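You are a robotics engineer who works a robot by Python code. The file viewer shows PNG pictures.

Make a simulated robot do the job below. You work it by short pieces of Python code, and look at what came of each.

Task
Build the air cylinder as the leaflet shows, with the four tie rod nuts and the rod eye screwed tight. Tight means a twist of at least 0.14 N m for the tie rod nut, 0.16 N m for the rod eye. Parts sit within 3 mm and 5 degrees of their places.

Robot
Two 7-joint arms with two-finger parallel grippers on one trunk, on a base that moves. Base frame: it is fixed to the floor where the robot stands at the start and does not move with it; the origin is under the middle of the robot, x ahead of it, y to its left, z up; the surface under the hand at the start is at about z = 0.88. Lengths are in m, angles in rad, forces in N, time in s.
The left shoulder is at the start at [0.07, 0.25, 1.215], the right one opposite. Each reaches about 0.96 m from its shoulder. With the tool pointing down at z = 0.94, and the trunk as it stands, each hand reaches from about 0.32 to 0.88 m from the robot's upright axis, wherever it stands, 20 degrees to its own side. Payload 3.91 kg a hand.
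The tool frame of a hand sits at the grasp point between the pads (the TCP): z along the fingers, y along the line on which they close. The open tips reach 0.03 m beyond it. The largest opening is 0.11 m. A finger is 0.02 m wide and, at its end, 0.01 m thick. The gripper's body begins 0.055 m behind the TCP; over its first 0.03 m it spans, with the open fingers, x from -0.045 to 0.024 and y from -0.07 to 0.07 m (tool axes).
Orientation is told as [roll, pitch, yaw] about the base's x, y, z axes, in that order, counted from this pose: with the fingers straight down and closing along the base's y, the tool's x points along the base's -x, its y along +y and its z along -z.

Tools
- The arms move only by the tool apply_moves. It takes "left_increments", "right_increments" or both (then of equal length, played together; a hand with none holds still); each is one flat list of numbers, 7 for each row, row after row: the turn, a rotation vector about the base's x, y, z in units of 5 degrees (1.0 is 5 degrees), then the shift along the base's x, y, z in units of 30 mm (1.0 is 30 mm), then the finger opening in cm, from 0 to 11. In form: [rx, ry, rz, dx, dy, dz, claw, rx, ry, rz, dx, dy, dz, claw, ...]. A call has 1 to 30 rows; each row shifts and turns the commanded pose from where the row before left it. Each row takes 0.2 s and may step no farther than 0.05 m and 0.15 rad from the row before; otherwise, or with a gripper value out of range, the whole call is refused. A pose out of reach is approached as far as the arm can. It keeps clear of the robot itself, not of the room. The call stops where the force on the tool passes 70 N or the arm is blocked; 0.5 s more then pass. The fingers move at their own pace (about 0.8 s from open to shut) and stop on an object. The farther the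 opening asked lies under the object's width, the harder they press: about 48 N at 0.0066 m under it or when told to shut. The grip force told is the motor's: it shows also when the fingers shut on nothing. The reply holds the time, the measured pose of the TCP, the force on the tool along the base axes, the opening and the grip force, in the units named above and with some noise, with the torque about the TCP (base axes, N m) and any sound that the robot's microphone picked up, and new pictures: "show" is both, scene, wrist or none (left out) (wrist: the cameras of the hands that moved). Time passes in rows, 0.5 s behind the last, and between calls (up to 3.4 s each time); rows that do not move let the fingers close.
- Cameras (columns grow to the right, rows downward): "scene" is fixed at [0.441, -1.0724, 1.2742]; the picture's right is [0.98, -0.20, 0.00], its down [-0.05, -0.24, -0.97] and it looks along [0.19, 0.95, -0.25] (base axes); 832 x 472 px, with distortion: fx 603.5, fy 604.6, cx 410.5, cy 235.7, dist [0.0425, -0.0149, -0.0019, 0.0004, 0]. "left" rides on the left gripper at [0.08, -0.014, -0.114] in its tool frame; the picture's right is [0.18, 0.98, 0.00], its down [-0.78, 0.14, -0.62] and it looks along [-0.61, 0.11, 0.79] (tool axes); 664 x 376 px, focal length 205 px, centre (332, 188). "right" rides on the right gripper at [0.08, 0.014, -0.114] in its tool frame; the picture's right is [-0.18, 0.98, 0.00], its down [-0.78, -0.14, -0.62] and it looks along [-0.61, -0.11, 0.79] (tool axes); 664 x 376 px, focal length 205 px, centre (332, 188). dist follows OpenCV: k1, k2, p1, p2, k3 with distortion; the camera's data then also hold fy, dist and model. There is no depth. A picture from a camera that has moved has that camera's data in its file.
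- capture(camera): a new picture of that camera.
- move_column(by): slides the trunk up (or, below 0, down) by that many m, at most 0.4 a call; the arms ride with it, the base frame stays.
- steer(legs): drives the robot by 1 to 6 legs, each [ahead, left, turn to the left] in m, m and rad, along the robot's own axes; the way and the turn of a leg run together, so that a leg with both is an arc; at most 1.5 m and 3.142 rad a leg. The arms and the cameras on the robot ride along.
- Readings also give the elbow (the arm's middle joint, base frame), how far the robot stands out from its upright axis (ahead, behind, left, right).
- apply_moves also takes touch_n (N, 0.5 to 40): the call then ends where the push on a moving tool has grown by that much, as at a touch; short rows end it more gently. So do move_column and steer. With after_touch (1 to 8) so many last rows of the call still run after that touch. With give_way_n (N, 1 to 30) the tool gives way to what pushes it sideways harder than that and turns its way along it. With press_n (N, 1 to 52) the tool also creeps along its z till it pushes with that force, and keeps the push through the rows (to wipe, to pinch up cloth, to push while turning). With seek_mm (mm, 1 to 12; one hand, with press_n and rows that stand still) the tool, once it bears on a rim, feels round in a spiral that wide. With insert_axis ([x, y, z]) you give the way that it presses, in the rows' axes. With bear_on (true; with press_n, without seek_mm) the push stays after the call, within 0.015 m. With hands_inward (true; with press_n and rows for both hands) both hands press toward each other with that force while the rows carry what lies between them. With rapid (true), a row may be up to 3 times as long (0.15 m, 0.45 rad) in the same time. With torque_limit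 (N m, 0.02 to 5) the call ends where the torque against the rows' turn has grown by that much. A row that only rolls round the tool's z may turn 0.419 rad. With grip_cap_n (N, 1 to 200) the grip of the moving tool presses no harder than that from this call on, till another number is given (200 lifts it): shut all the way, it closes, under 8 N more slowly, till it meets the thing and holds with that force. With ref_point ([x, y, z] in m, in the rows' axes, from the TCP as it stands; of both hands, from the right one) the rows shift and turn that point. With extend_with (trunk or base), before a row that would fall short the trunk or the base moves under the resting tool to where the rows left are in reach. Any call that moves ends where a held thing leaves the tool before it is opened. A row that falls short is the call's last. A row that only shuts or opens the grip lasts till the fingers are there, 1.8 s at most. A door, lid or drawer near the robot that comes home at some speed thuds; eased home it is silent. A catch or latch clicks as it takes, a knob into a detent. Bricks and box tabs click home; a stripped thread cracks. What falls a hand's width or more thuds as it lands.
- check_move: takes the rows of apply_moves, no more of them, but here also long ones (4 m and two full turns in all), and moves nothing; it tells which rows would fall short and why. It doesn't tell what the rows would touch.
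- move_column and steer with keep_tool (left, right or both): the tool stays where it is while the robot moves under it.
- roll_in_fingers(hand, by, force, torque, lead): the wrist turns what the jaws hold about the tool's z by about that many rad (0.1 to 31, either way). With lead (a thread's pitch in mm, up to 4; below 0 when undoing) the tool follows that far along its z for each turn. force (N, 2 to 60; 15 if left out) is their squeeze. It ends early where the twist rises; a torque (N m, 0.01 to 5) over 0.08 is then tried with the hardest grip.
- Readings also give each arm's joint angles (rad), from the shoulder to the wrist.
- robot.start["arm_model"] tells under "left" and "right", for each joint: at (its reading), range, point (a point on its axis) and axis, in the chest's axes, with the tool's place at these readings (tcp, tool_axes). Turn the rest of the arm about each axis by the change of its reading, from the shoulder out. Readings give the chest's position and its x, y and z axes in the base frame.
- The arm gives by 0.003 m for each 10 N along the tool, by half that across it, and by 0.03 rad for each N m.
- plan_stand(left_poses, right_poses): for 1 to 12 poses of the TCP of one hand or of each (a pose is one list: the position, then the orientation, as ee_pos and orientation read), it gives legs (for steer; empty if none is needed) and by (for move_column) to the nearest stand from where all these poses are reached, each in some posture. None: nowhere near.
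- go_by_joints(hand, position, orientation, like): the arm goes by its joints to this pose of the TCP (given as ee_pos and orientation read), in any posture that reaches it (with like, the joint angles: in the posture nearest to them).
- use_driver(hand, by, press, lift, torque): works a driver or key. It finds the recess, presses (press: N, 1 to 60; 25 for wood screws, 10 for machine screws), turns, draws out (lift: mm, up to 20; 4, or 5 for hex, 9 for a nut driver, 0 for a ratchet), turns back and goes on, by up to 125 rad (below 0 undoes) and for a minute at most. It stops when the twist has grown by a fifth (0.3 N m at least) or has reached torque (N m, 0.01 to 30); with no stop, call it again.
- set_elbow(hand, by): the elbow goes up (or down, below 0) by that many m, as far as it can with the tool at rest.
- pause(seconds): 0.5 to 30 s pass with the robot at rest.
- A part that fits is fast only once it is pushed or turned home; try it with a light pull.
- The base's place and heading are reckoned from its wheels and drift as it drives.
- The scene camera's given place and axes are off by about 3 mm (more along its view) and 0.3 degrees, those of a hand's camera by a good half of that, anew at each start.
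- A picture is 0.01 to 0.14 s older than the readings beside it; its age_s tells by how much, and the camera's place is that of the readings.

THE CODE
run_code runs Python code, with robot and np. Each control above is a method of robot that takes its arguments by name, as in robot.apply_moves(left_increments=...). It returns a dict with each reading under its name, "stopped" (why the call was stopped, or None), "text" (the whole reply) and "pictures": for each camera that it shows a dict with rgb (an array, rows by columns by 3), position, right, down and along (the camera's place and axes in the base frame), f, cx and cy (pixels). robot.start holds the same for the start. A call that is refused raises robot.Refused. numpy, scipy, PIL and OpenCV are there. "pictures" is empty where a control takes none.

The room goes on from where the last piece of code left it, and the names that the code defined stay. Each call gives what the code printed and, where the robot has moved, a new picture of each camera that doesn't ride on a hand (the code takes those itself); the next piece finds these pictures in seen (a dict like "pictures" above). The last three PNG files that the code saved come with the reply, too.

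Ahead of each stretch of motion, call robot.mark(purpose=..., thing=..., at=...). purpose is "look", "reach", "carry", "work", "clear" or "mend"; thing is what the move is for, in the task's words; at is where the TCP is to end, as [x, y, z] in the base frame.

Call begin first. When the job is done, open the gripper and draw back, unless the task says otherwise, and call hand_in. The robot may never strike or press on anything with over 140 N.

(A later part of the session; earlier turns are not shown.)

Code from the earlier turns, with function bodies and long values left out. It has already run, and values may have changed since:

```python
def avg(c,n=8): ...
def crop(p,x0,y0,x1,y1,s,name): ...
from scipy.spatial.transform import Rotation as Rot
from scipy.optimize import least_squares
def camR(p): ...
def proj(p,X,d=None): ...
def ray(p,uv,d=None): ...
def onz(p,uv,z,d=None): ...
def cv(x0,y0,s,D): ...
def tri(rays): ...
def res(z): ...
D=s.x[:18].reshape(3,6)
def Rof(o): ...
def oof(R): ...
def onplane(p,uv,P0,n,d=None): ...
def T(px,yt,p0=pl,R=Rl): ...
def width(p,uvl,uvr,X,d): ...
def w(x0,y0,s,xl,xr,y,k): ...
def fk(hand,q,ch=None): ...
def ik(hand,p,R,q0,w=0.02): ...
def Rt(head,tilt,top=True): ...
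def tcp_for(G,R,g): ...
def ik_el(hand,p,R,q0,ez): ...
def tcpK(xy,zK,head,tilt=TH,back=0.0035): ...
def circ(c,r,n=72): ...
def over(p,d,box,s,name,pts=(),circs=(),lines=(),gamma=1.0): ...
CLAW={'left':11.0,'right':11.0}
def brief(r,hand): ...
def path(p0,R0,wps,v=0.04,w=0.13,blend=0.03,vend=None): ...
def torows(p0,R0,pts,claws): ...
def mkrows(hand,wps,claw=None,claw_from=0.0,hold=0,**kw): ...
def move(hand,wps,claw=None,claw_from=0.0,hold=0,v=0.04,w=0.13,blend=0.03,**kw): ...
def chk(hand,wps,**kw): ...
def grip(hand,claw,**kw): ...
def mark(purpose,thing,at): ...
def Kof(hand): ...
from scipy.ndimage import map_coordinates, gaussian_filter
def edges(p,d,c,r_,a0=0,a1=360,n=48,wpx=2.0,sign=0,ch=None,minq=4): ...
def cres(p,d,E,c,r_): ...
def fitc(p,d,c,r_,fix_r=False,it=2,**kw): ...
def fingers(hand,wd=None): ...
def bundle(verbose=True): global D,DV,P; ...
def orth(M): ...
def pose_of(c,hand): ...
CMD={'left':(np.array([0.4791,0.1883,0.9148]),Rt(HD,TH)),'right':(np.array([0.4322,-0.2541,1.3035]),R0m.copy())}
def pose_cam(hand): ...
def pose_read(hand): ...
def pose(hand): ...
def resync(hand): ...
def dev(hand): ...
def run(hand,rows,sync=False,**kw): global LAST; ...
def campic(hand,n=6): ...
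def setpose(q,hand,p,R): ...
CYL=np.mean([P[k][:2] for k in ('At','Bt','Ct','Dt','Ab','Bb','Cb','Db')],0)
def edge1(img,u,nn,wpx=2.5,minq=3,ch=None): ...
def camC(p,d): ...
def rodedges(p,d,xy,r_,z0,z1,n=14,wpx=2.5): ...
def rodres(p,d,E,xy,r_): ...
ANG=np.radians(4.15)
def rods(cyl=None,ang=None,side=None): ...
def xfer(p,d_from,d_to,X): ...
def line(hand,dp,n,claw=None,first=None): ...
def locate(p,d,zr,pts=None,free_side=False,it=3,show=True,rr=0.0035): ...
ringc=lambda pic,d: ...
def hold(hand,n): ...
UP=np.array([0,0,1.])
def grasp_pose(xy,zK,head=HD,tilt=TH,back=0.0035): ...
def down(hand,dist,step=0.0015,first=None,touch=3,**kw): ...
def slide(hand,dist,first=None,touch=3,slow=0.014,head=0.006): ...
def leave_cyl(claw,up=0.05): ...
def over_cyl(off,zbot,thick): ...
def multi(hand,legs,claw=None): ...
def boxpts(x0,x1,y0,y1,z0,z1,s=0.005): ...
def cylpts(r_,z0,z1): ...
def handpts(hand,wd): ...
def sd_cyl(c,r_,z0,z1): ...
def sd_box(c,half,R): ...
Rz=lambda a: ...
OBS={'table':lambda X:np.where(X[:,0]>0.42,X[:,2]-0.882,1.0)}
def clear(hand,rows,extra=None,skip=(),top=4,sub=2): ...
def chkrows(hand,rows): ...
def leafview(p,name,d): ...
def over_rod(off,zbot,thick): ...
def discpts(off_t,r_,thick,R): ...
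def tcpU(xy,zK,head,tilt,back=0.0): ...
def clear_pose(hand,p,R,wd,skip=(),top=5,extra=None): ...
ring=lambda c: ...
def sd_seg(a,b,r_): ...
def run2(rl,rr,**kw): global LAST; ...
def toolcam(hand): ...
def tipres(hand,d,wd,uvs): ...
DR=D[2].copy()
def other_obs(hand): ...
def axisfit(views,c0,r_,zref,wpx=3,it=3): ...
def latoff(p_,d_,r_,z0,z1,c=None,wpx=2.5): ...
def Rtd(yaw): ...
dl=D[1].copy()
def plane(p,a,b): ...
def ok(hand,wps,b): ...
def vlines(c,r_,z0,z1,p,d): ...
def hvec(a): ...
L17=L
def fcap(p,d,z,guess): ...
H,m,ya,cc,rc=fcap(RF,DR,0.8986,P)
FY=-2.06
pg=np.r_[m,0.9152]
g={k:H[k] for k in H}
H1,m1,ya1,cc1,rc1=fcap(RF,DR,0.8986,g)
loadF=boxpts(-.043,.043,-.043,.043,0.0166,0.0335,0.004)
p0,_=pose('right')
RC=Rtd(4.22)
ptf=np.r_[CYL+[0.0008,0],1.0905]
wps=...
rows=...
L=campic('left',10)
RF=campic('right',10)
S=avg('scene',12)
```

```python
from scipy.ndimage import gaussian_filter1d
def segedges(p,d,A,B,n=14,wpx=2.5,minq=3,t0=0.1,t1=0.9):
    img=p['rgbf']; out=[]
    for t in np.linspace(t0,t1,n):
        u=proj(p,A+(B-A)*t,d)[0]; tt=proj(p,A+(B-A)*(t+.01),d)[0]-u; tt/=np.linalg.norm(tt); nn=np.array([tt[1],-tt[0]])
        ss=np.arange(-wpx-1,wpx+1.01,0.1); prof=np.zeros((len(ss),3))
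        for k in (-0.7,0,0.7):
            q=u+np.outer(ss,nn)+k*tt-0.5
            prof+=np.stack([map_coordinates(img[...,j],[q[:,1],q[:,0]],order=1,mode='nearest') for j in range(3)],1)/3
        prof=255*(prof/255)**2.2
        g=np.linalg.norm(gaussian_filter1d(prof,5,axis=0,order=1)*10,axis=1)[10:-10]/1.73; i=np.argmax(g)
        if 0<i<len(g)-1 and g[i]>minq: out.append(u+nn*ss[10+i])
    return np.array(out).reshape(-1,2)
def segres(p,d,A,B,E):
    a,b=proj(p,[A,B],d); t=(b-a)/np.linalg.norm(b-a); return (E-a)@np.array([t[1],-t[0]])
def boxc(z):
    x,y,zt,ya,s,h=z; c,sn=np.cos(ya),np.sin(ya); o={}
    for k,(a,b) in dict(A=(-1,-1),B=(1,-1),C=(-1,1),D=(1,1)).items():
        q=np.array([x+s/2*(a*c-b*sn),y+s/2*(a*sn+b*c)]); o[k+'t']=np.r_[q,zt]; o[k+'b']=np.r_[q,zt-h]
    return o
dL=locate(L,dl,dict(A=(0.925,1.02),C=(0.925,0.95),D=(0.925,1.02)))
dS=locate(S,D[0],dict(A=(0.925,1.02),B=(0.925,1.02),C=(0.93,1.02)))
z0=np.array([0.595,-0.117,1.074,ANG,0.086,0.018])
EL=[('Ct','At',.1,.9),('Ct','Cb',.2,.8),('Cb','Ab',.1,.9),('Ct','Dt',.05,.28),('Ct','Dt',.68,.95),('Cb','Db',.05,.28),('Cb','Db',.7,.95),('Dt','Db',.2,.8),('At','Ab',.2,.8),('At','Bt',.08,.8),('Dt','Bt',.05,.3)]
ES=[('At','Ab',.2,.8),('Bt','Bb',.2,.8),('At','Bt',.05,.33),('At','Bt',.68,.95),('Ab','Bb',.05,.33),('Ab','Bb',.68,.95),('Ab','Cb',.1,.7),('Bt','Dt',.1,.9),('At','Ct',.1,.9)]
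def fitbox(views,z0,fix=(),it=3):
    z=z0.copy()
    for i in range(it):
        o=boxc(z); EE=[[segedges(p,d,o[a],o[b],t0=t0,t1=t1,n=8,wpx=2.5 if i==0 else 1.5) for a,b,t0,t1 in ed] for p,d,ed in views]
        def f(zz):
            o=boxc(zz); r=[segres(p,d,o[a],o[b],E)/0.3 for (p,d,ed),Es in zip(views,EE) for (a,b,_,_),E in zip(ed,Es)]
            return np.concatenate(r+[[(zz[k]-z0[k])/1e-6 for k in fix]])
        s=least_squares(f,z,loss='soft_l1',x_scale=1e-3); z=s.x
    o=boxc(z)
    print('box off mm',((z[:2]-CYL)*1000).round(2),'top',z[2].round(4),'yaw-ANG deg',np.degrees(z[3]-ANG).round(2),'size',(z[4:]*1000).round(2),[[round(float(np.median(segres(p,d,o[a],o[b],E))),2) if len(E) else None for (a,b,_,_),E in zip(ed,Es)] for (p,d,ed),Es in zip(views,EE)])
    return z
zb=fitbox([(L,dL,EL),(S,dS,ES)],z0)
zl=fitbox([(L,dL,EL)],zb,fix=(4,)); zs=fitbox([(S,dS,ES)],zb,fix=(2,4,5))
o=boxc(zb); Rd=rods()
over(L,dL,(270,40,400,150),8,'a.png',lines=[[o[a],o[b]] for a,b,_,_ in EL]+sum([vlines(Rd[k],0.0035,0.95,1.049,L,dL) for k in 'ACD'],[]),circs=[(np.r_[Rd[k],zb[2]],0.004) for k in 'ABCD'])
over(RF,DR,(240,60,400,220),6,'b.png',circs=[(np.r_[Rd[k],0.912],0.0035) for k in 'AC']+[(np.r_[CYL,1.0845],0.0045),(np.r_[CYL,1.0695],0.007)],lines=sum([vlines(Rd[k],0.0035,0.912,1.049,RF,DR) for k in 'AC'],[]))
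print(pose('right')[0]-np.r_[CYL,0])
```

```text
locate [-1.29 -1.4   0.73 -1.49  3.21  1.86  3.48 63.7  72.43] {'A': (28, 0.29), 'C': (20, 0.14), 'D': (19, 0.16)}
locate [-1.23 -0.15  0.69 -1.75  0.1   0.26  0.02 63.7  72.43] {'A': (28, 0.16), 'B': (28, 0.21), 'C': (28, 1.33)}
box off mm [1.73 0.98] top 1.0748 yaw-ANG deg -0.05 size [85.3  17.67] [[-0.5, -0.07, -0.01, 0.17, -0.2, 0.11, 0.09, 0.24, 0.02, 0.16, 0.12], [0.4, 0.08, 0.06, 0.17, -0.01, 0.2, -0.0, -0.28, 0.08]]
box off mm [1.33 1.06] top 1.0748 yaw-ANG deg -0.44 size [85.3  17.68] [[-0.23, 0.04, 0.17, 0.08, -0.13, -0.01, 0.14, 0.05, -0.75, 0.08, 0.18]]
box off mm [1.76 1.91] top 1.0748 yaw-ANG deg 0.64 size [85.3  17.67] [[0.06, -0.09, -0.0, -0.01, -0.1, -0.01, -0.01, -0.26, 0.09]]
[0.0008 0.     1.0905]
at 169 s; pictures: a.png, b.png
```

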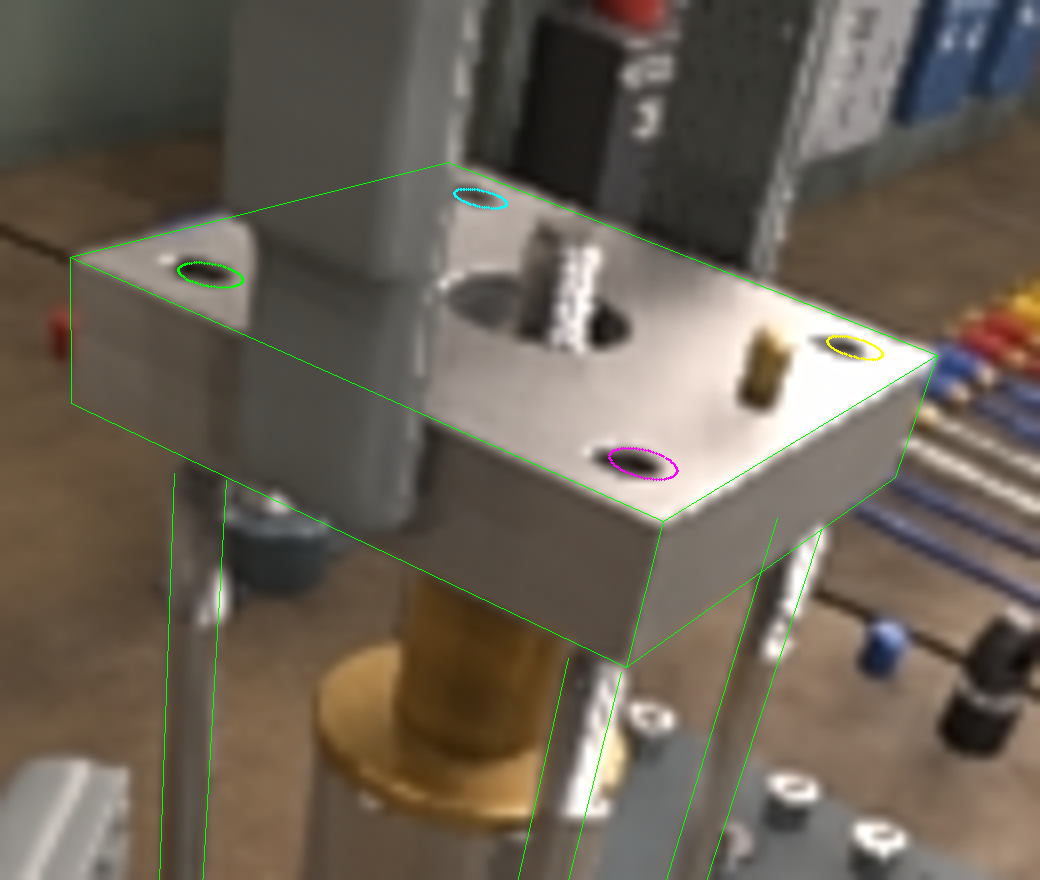

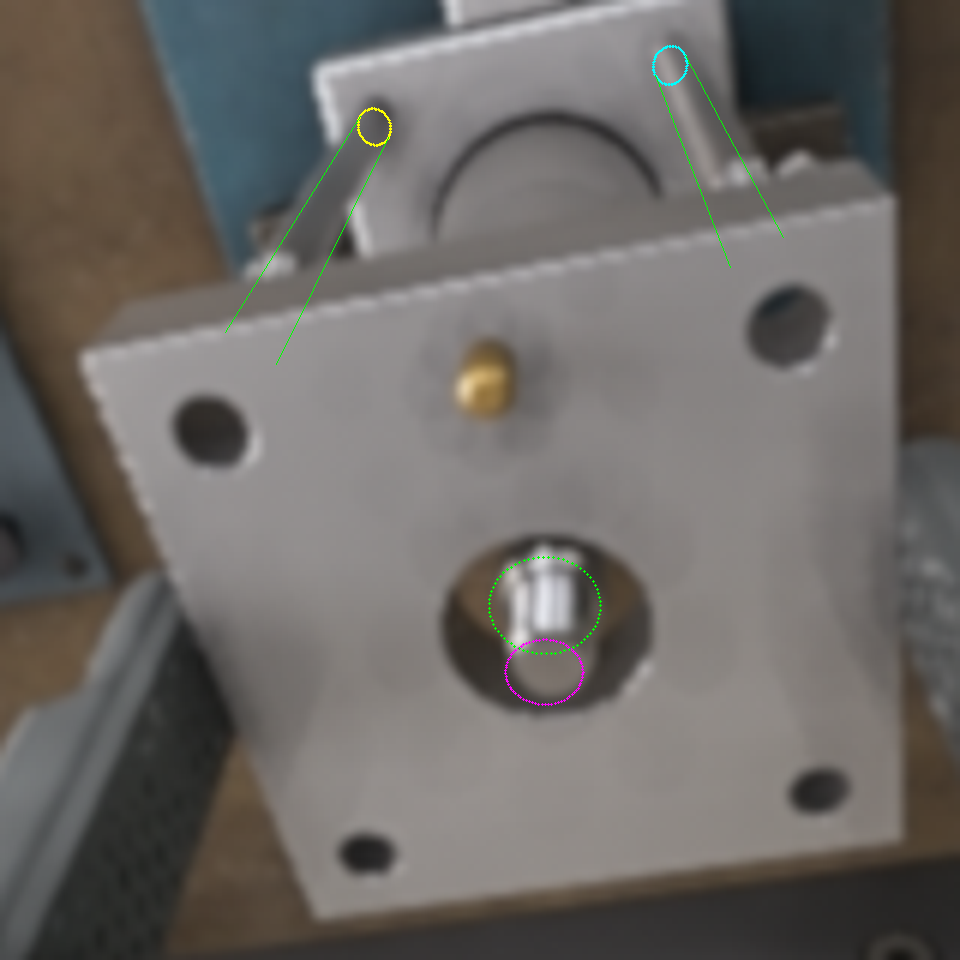

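```python
p0,_=pose('right'); mark('carry','front cap',p0+np.array([-0.0016,-0.0006,-0.016]))
down('right',0.016,step=0.0013,first=[-0.0016,-0.0006,0],touch=2.5)
L=campic('left',10); S=avg('scene',12)
z0=zb.copy(); z0[:2]=CYL; z0[2]=pose('right')[0][2]-0.0157
zb2=fitbox([(L,dL,EL),(S,dS,ES)],z0)
o=boxc(zb2)
over(L,dL,(270,40,400,150),8,'a.png',lines=sum([vlines(Rd[k],0.0035,0.95,1.04,L,dL) for k in 'ACD'],[]),circs=[(np.r_[Rd[k],zb2[2]],0.004) for k in 'ABCD'])
```

```text
t=171.3 stop=stopped in row 7 (right hand): the force on the tool changed by as much as was asked; the commanded pose now lies on the row's line, as far along as the tool got right p=[ 0.5924 -0.1165  1.085 ] o=[-0.004 -0.002  0.07 ] F=[-0.1, 0.6, -3.1] T=[0.02, 0.02, -0.02] w=0.0856 gf=48.1 q=[ 1.86  0.64 -1.74  2.02 -1.37  1.48 -1.86] el=[ 0.49 -0.47  1.31]
   > right joints allow a turn about the tool's z of: [5.236, -1.047]
   > stopped in row 7 (right hand): the force on the tool changed by as much as was asked; the commanded pose now lies on the row's line, as far along as the tool got
   cmd [ 0.5937 -0.1176  1.0745] cam-cmd [-0.1  1.1  9.5] [-2. -4. -4.] read-cmd [-1.3  1.1 10.5] [-4. -2. -4.]
   resynced [ 0.593  -0.1165  1.0845]
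   went down 6.0 mm; cmd [ 0.5937 -0.1176  1.0845]
box off mm [-0.4   0.35] top 1.0691 yaw-ANG deg -0.07 size [85.32 17.69] [[-0.37, -0.09, 0.3, 0.11, -0.29, 0.23, -0.22, 0.23, -0.23, 0.05, 0.16], [0.21, 0.04, 0.02, 0.07, 0.04, 0.14, 0.45, -0.11, 0.31]]
at 171 s; pictures: scene, a.png
```

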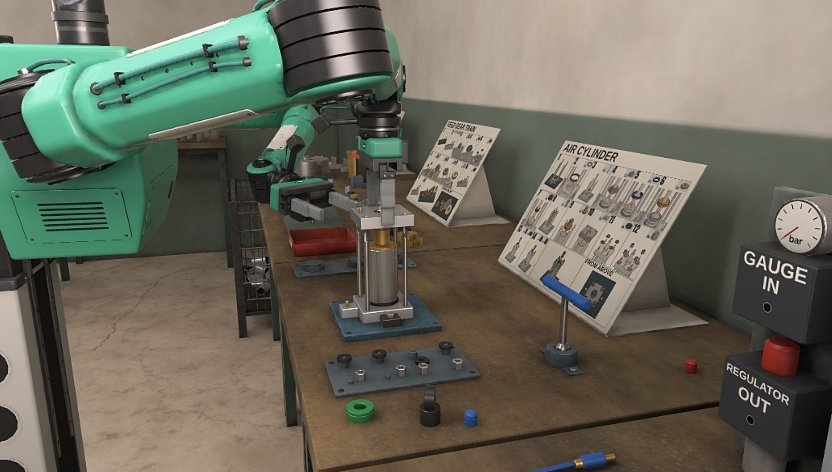

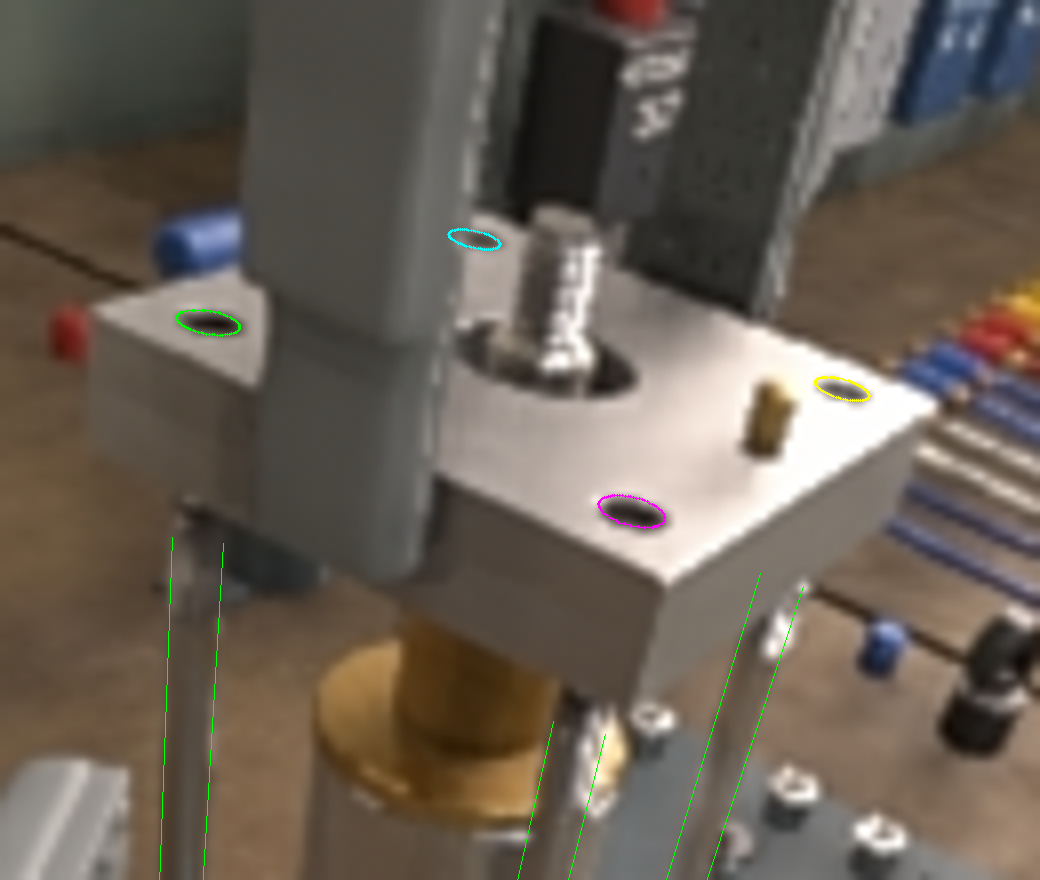

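```python
p0,R0_=pose('right'); mark('carry','front cap',p0+np.array([0.0004,-0.0004,-0.010]))
rows=line('right',[0,0,-0.010],10,first=[0.0004,-0.0004,0]); rows[0,2]=0.12/5
R1_=Rot.from_rotvec([0,0,np.radians(0.12)]).as_matrix()@R0_
run('right',rows,touch_n=6)
CMD['right']=(np.r_[p0[:2]+[0.0004,-0.0004],CMD['right'][0][2]],R1_); print(CMD['right'][0])
L=campic('left',10); S=avg('scene',12)
z0=zb.copy(); z0[:2]=CYL; z0[2]=pose('right')[0][2]-0.0157
zb2=fitbox([(L,dL,EL),(S,dS,ES)],z0)
over(L,dL,(270,40,400,150),8,'a.png',circs=[(np.r_[Rd[k],zb2[2]],0.004) for k in 'ABCD'])
```

```text
t=172.8 stop=stopped in row 5 (right hand): the force on the tool changed by as much as was asked; the commanded pose now lies on the row's line, as far along as the tool got right p=[ 0.5921 -0.1163  1.0845] o=[0.002 0.    0.078] F=[-0.3, 2.3, -4.6] T=[0.13, -0.04, -0.11] w=0.0856 gf=47.8 q=[ 1.85  0.64 -1.74  2.02 -1.37  1.48 -1.87] el=[ 0.49 -0.48  1.31]
   > right joints allow a turn about the tool's z of: [5.236, -1.047]
   > stopped in row 5 (right hand): the force on the tool changed by as much as was asked; the commanded pose now lies on the row's line, as far along as the tool got
   cmd [ 0.5941 -0.118   1.0745] cam-cmd [-1.2  0.9  8.6] [ 2. -3.  1.] read-cmd [-2.   1.7 10. ] [2. 0. 2.]
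   resynced [ 0.5925 -0.1167  1.0838]
[ 0.5941 -0.118   1.0838]
box off mm [-0.64 -0.02] top 1.0686 yaw-ANG deg 0.26 size [85.32 17.65] [[-0.5, -0.11, -0.11, -0.05, -0.21, 0.0, -0.06, -0.02, -0.29, 0.3, 0.04], [0.08, 0.07, 0.01, 0.1, 0.0, 0.1, 0.1, 0.01, 0.3]]
at 173 s; pictures: scene, a.png
```

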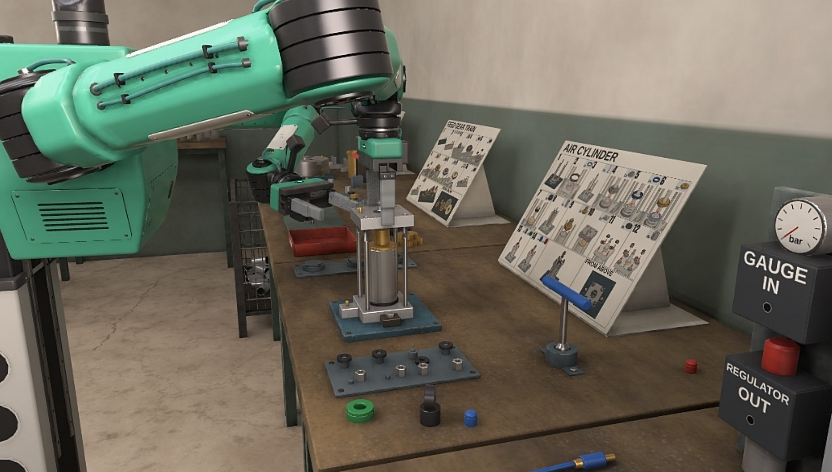

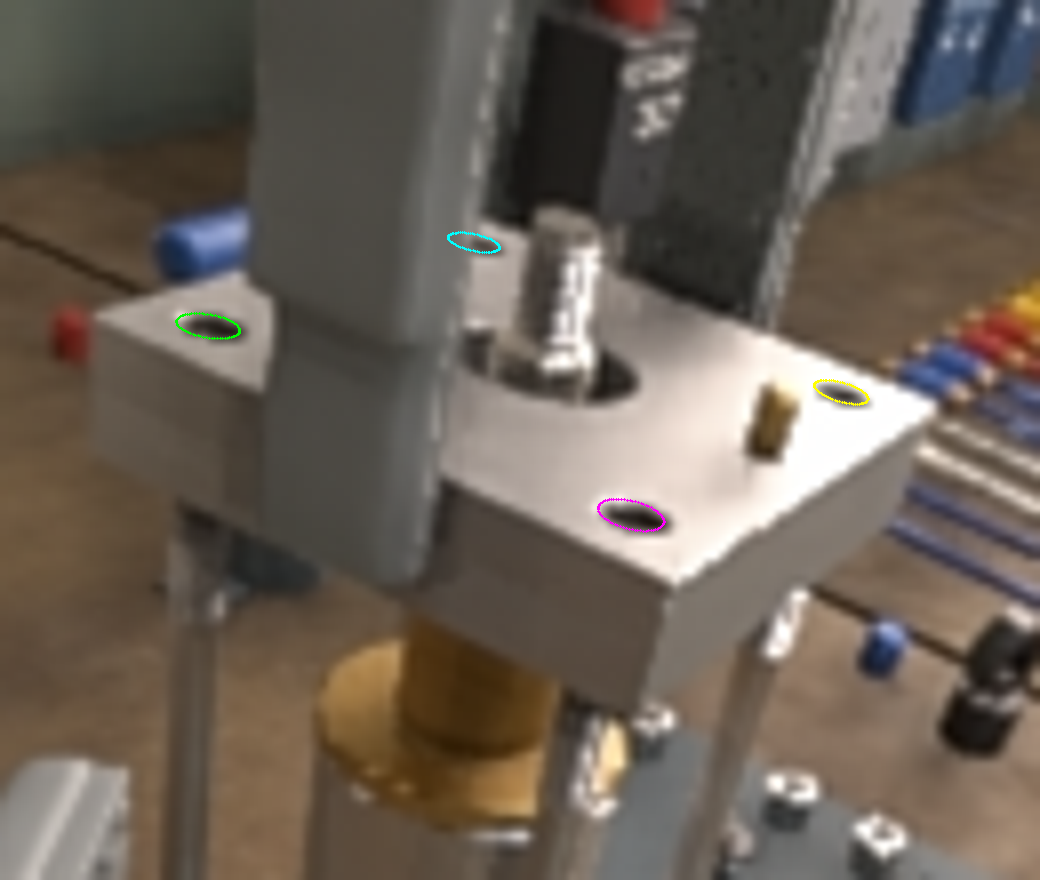

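```python
r=robot.pause(seconds=1.0); print(r['right_ft_force'],r['right_torque'],r['right_ee_pos'],r['right_orientation'])
RF=campic('right',12)
crop(RF,240,60,400,220,6,'a.png')
over(S,dS,(350,195,425,250),13,'b.png',pts=[np.r_[Rd[k],1.049] for k in 'AB'])
# tie rod tops from the two unobstructed pictures
over(L17,dL,(280,70,390,140),10,'c.png',circs=[(np.r_[Rd[k],1.049],0.0036) for k in 'ABCD'])
```

```text
[-0.6, 2.6, -3.5] [0.09, 0.0, -0.1] [0.5921, -0.1163, 1.0845] [0.002, 0.0, 0.076]
at 174 s; pictures: scene, a.png, b.png, c.png
```

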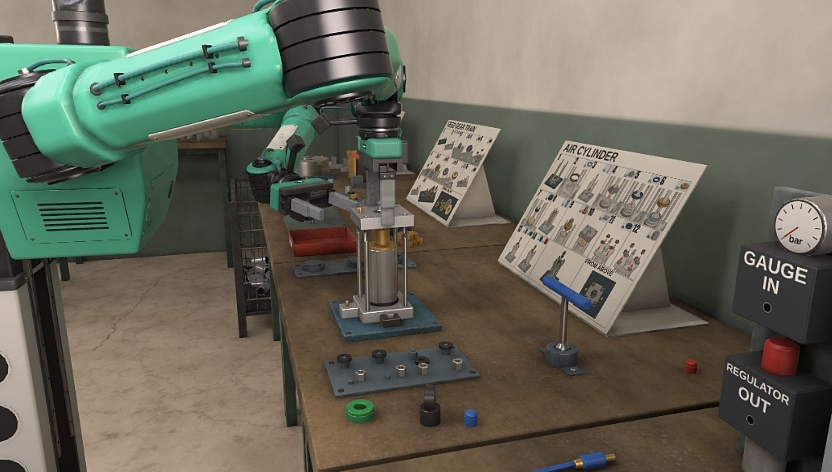

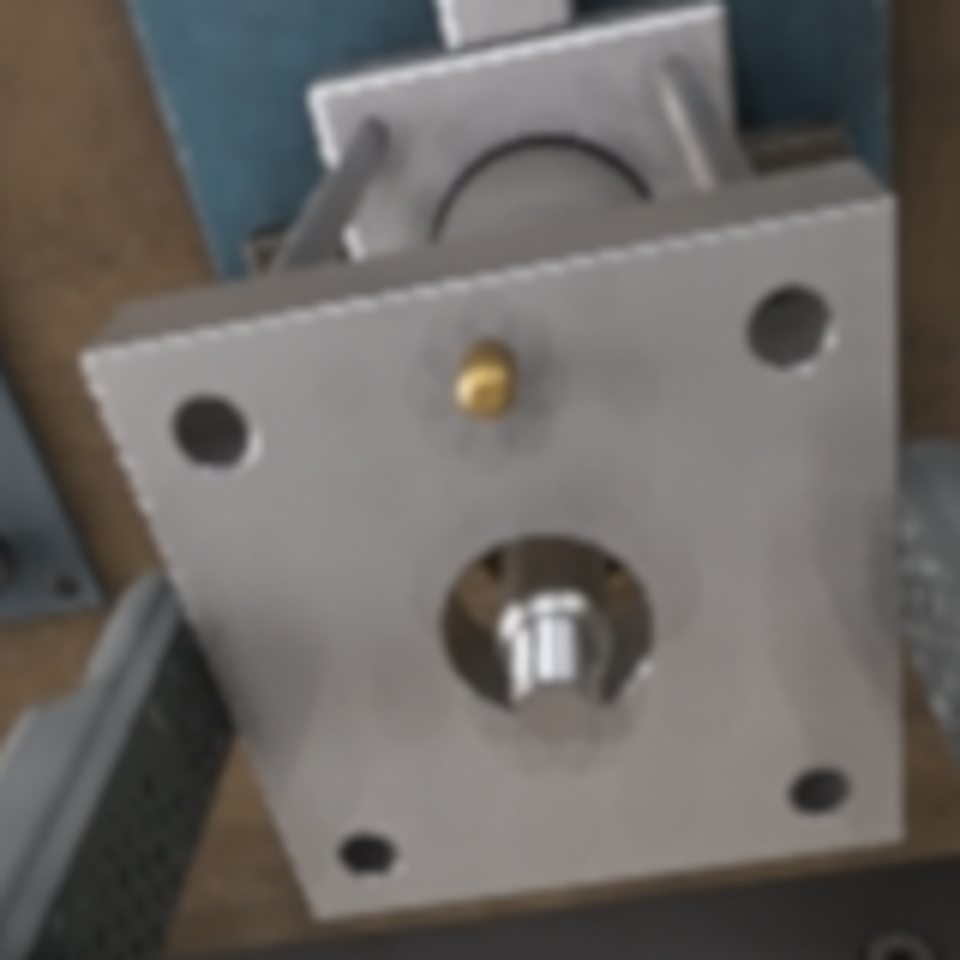

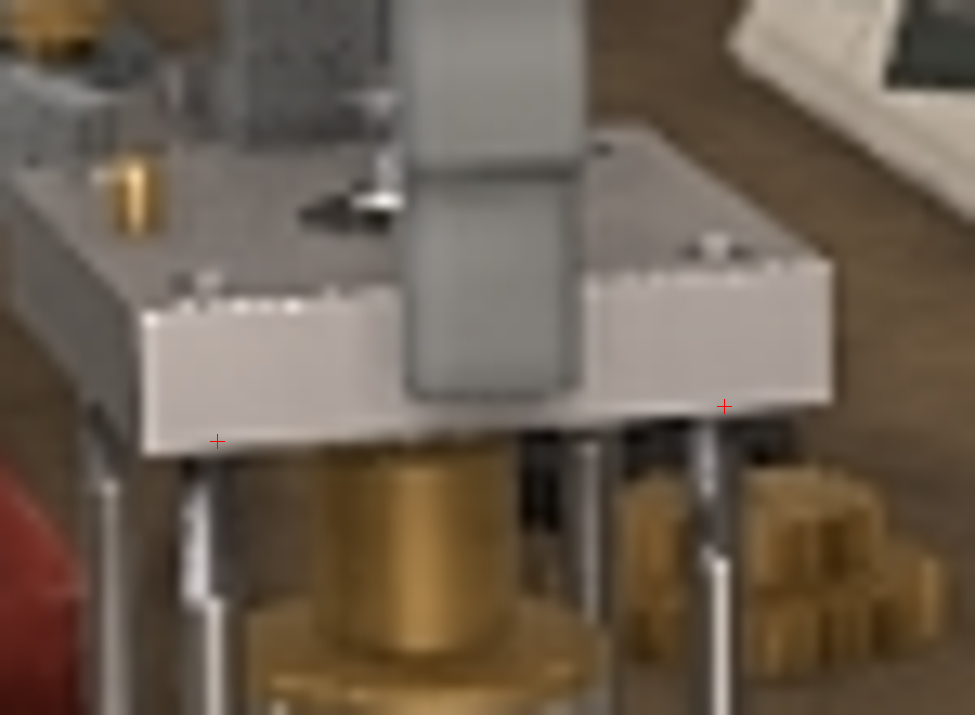

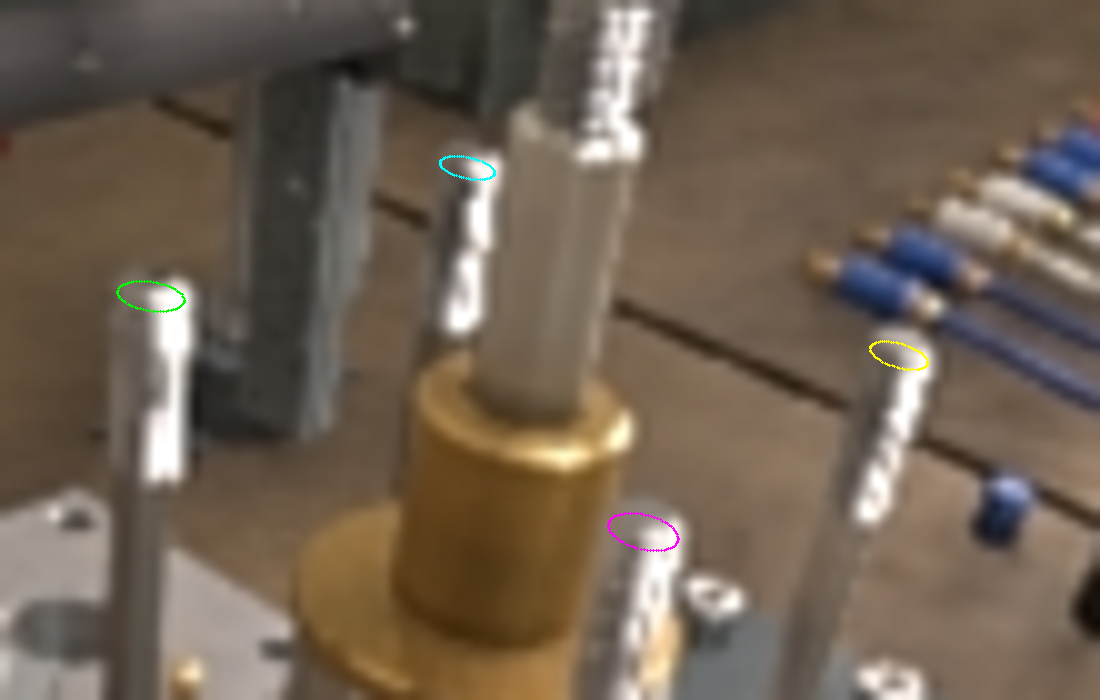

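```python
p0,R0_=pose('right'); sh=np.array([0.0008,0.0005,0]); mark('carry','front cap',p0+sh-UP*0.010)
rows=line('right',[0,0,-0.010],10,first=sh); rows[0,2]=-0.15/5
R1_=Rot.from_rotvec([0,0,np.radians(-0.15)]).as_matrix()@R0_
run('right',rows,touch_n=8)
CMD['right']=(np.r_[p0[:2]+sh[:2],CMD['right'][0][2]],R1_); print(CMD['right'][0])
L=campic('left',10); S=avg('scene',12)
z0=zb.copy(); z0[:2]=CYL; z0[2]=pose('right')[0][2]-0.0155
zb2=fitbox([(L,dL,EL),(S,dS,ES)],z0)
over(L,dL,(270,40,400,150),8,'a.png',circs=[(np.r_[Rd[k],zb2[2]],0.004) for k in 'ABCD'])
```

```text
t=176.3 stop=None right p=[ 0.5927 -0.1181  1.0754] o=[0.003 0.006 0.071] F=[-3.5, 2.1, -1.1] T=[0.04, 0.12, -0.14] w=0.0856 gf=47.6 q=[ 1.84  0.64 -1.74  2.02 -1.38  1.47 -1.86] el=[ 0.49 -0.48  1.3 ]
   > right joints allow a turn about the tool's z of: [5.236, -1.047]
   cmd [ 0.5949 -0.1175  1.0738] cam-cmd [-1.3  2.6  1.3] [ 3.  5. -3.] read-cmd [-2.2 -0.6  1.6] [ 3.  6. -2.]
[ 0.5949 -0.1175  1.0738]
box off mm [-0.16  0.34] top 1.0598 yaw-ANG deg -0.19 size [84.91 17.69] [[-0.2, -0.1, -0.19, -0.2, 0.0, -0.12, 0.03, None, -0.3, 0.1, -0.09], [-0.09, 0.13, 0.03, 0.19, 0.1, -0.0, 0.19, -0.11, 0.2]]
at 176 s; pictures: scene, a.png
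```

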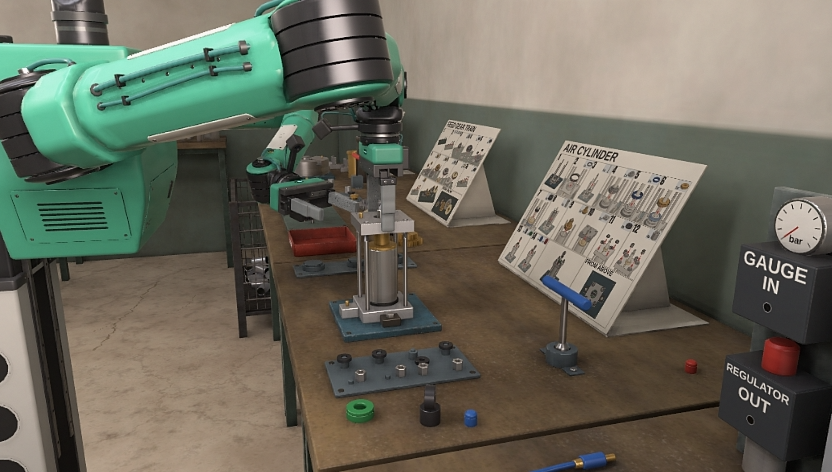

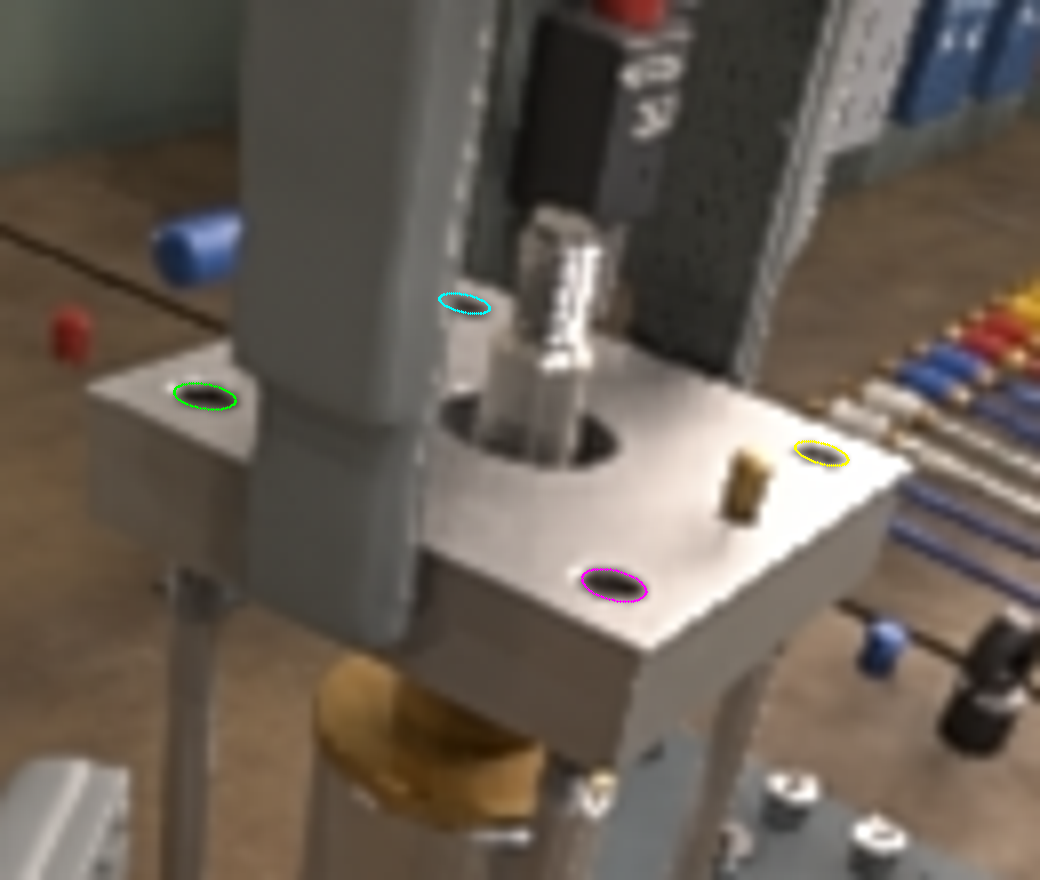

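```python
p0,R0_=pose('right'); sh=np.array([-0.0006,0.0004,0]); mark('carry','front cap',p0+sh-UP*0.031)
st=[0.002]*4+[0.003]*5+[0.002]*6
rows=np.array([[0,0,0,0,0,-s/0.03,CLAW['right']] for s in st]); rows[0,3:5]=sh[:2]/0.03; rows[0,2]=-0.2/5
R1_=Rot.from_rotvec([0,0,np.radians(-0.2)]).as_matrix()@R0_
run('right',rows,touch_n=8)
CMD['right']=(np.r_[p0[:2]+sh[:2],CMD['right'][0][2]],R1_); print(CMD['right'][0])
L=campic('left',10); S=avg('scene',12)
z0=zb.copy(); z0[:2]=CYL; z0[2]=pose('right')[0][2]-0.0155
zb2=fitbox([(L,dL,EL),(S,dS,ES)],z0)
crop(L,260,40,410,190,6,'a.png'); crop(S,340,190,430,290,9,'b.png')
```

```text
t=179.8 stop=stopped in row 15 (right hand): the force on the tool changed by as much as was asked; the commanded pose now lies on the row's line, as far along as the tool got right p=[ 0.5931 -0.1174  1.0485] o=[-0.001 -0.002  0.07 ] F=[-0.1, 2.0, -2.9] T=[0.05, -0.02, -0.03] w=0.0856 gf=47.7 q=[ 1.79  0.64 -1.77  2.03 -1.44  1.44 -1.84] el=[ 0.5  -0.47  1.29]
   > right joints allow a turn about the tool's z of: [4.887, -1.047]
   > stopped in row 15 (right hand): the force on the tool changed by as much as was asked; the commanded pose now lies on the row's line, as far along as the tool got
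   cmd [ 0.5943 -0.1171  1.0388] cam-cmd [0.3 0.8 8.9] [ 1. -4. -0.] read-cmd [-1.2 -0.3  9.7] [-1. -2.  0.]
   resynced [ 0.5939 -0.1168  1.0481]
[ 0.5943 -0.1171  1.0481]
box off mm [-0.21 -0.29] top 1.0318 yaw-ANG deg -0.35 size [85.38 17.73] [[-0.18, -0.09, -0.27, -0.07, -0.11, -0.04, -0.12, None, -0.03, 0.22, 0.15], [0.43, -0.02, -0.11, 0.24, -0.2, 0.2, 0.09, 0.03, 0.29]]
at 180 s; pictures: scene, a.png, b.png
```

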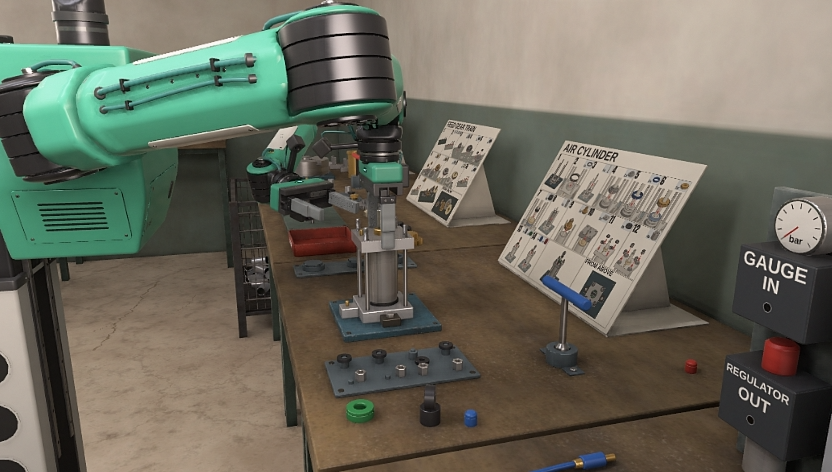

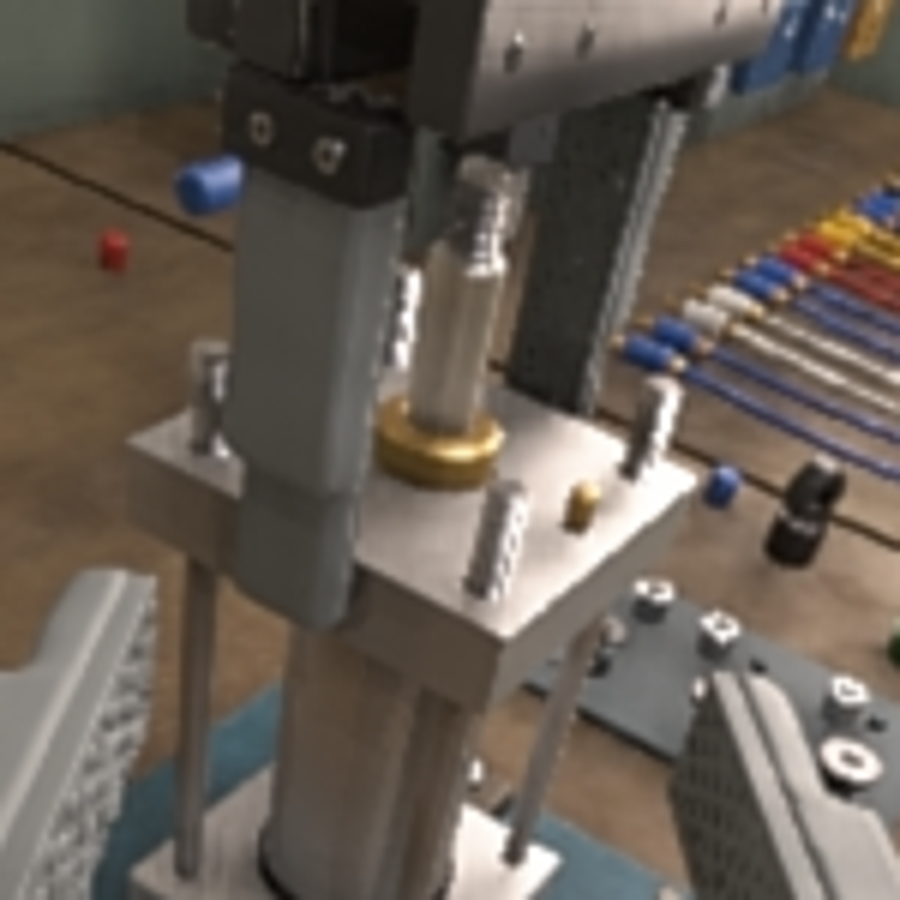

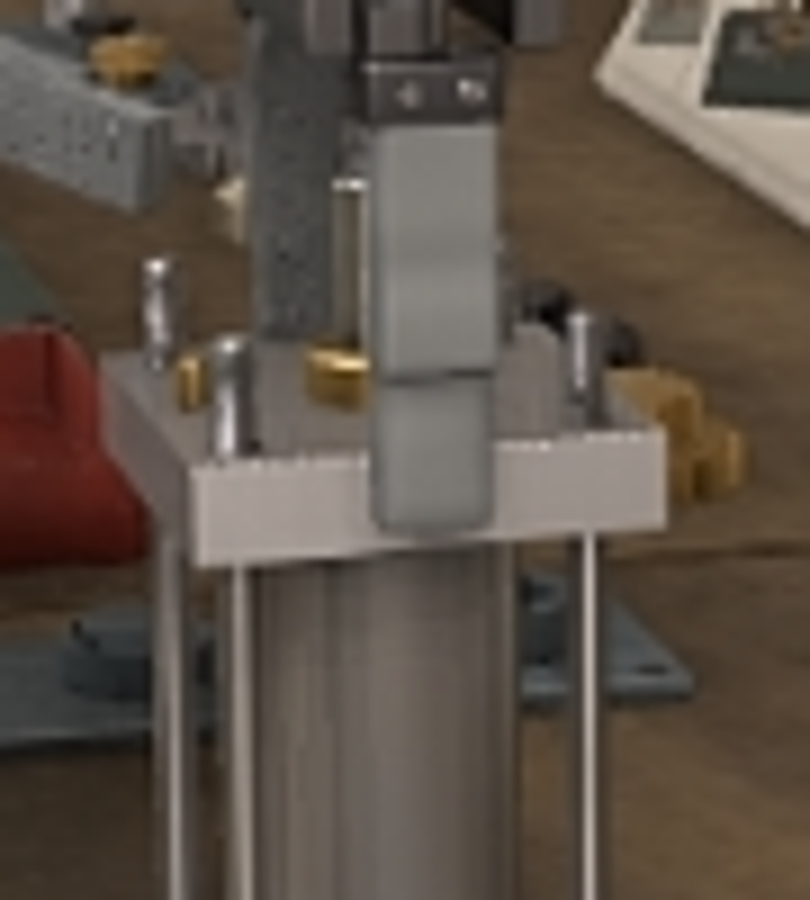

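```python
p0,_=pose('right'); mark('carry','front cap',p0-UP*0.0042)
run('right',np.r_[line('right',[0,0.0002,-0.0042],2),hold('right',2)])
L=campic('left',10); S=avg('scene',12)
z0=zb2.copy(); z0[2]-=0.003
zb2=fitbox([(L,dL,EL),(S,dS,ES)],z0)
RF=campic('right',10); crop(RF,100,0,460,260,3,'a.png')
```

```text
t=180.6 stop=None right p=[ 0.5931 -0.1173  1.0483] o=[-0.001  0.003  0.069] F=[0.3, 0.2, 6.5] T=[-0.07, 0.2, 0.01] w=0.0856 gf=48.6 q=[ 1.79  0.64 -1.77  2.03 -1.44  1.44 -1.85] el=[ 0.5  -0.47  1.29]
   > right joints allow a turn about the tool's z of: [4.887, -1.047]
   cmd [ 0.5943 -0.1169  1.0439] cam-cmd [-0.7  1.3  1.5] [-2.  1.  1.] read-cmd [-1.2 -0.4  4.4] [-1.  3. -1.]
box off mm [0.03 0.29] top 1.0316 yaw-ANG deg -0.29 size [85.11 17.77] [[-0.13, -0.16, 0.4, -0.1, 0.01, -0.28, -0.07, None, -0.23, -0.19, 0.08], [0.12, -0.01, -0.05, 0.16, -0.11, 0.09, 0.3, 0.21, 0.49]]
at 181 s; pictures: scene, a.png
```

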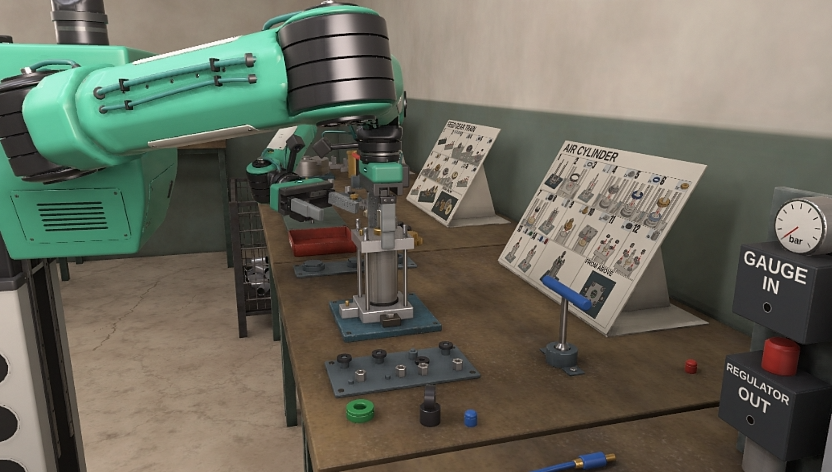

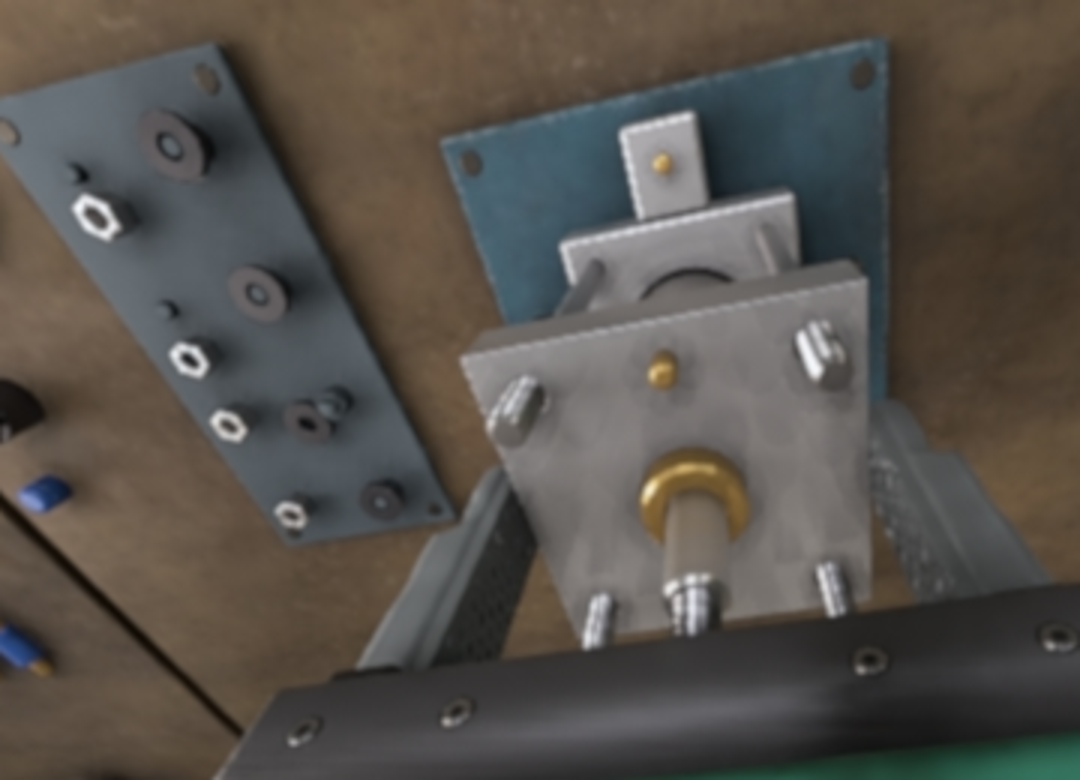

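```python
over(L17,dL,(295,95,365,160),14,'a.png',circs=[(np.r_[CYL,1.0139],0.025),(np.r_[CYL,1.011],0.025),(np.r_[CYL,1.040],0.0125),(np.r_[CYL,1.0139],0.0127)])
over(L,dL,(295,85,365,150),14,'b.png',circs=[(np.r_[CYL,1.0316],0.013),(np.r_[CYL,1.040],0.0125)])
```

```text
at 181 s; pictures: a.png, b.png
```

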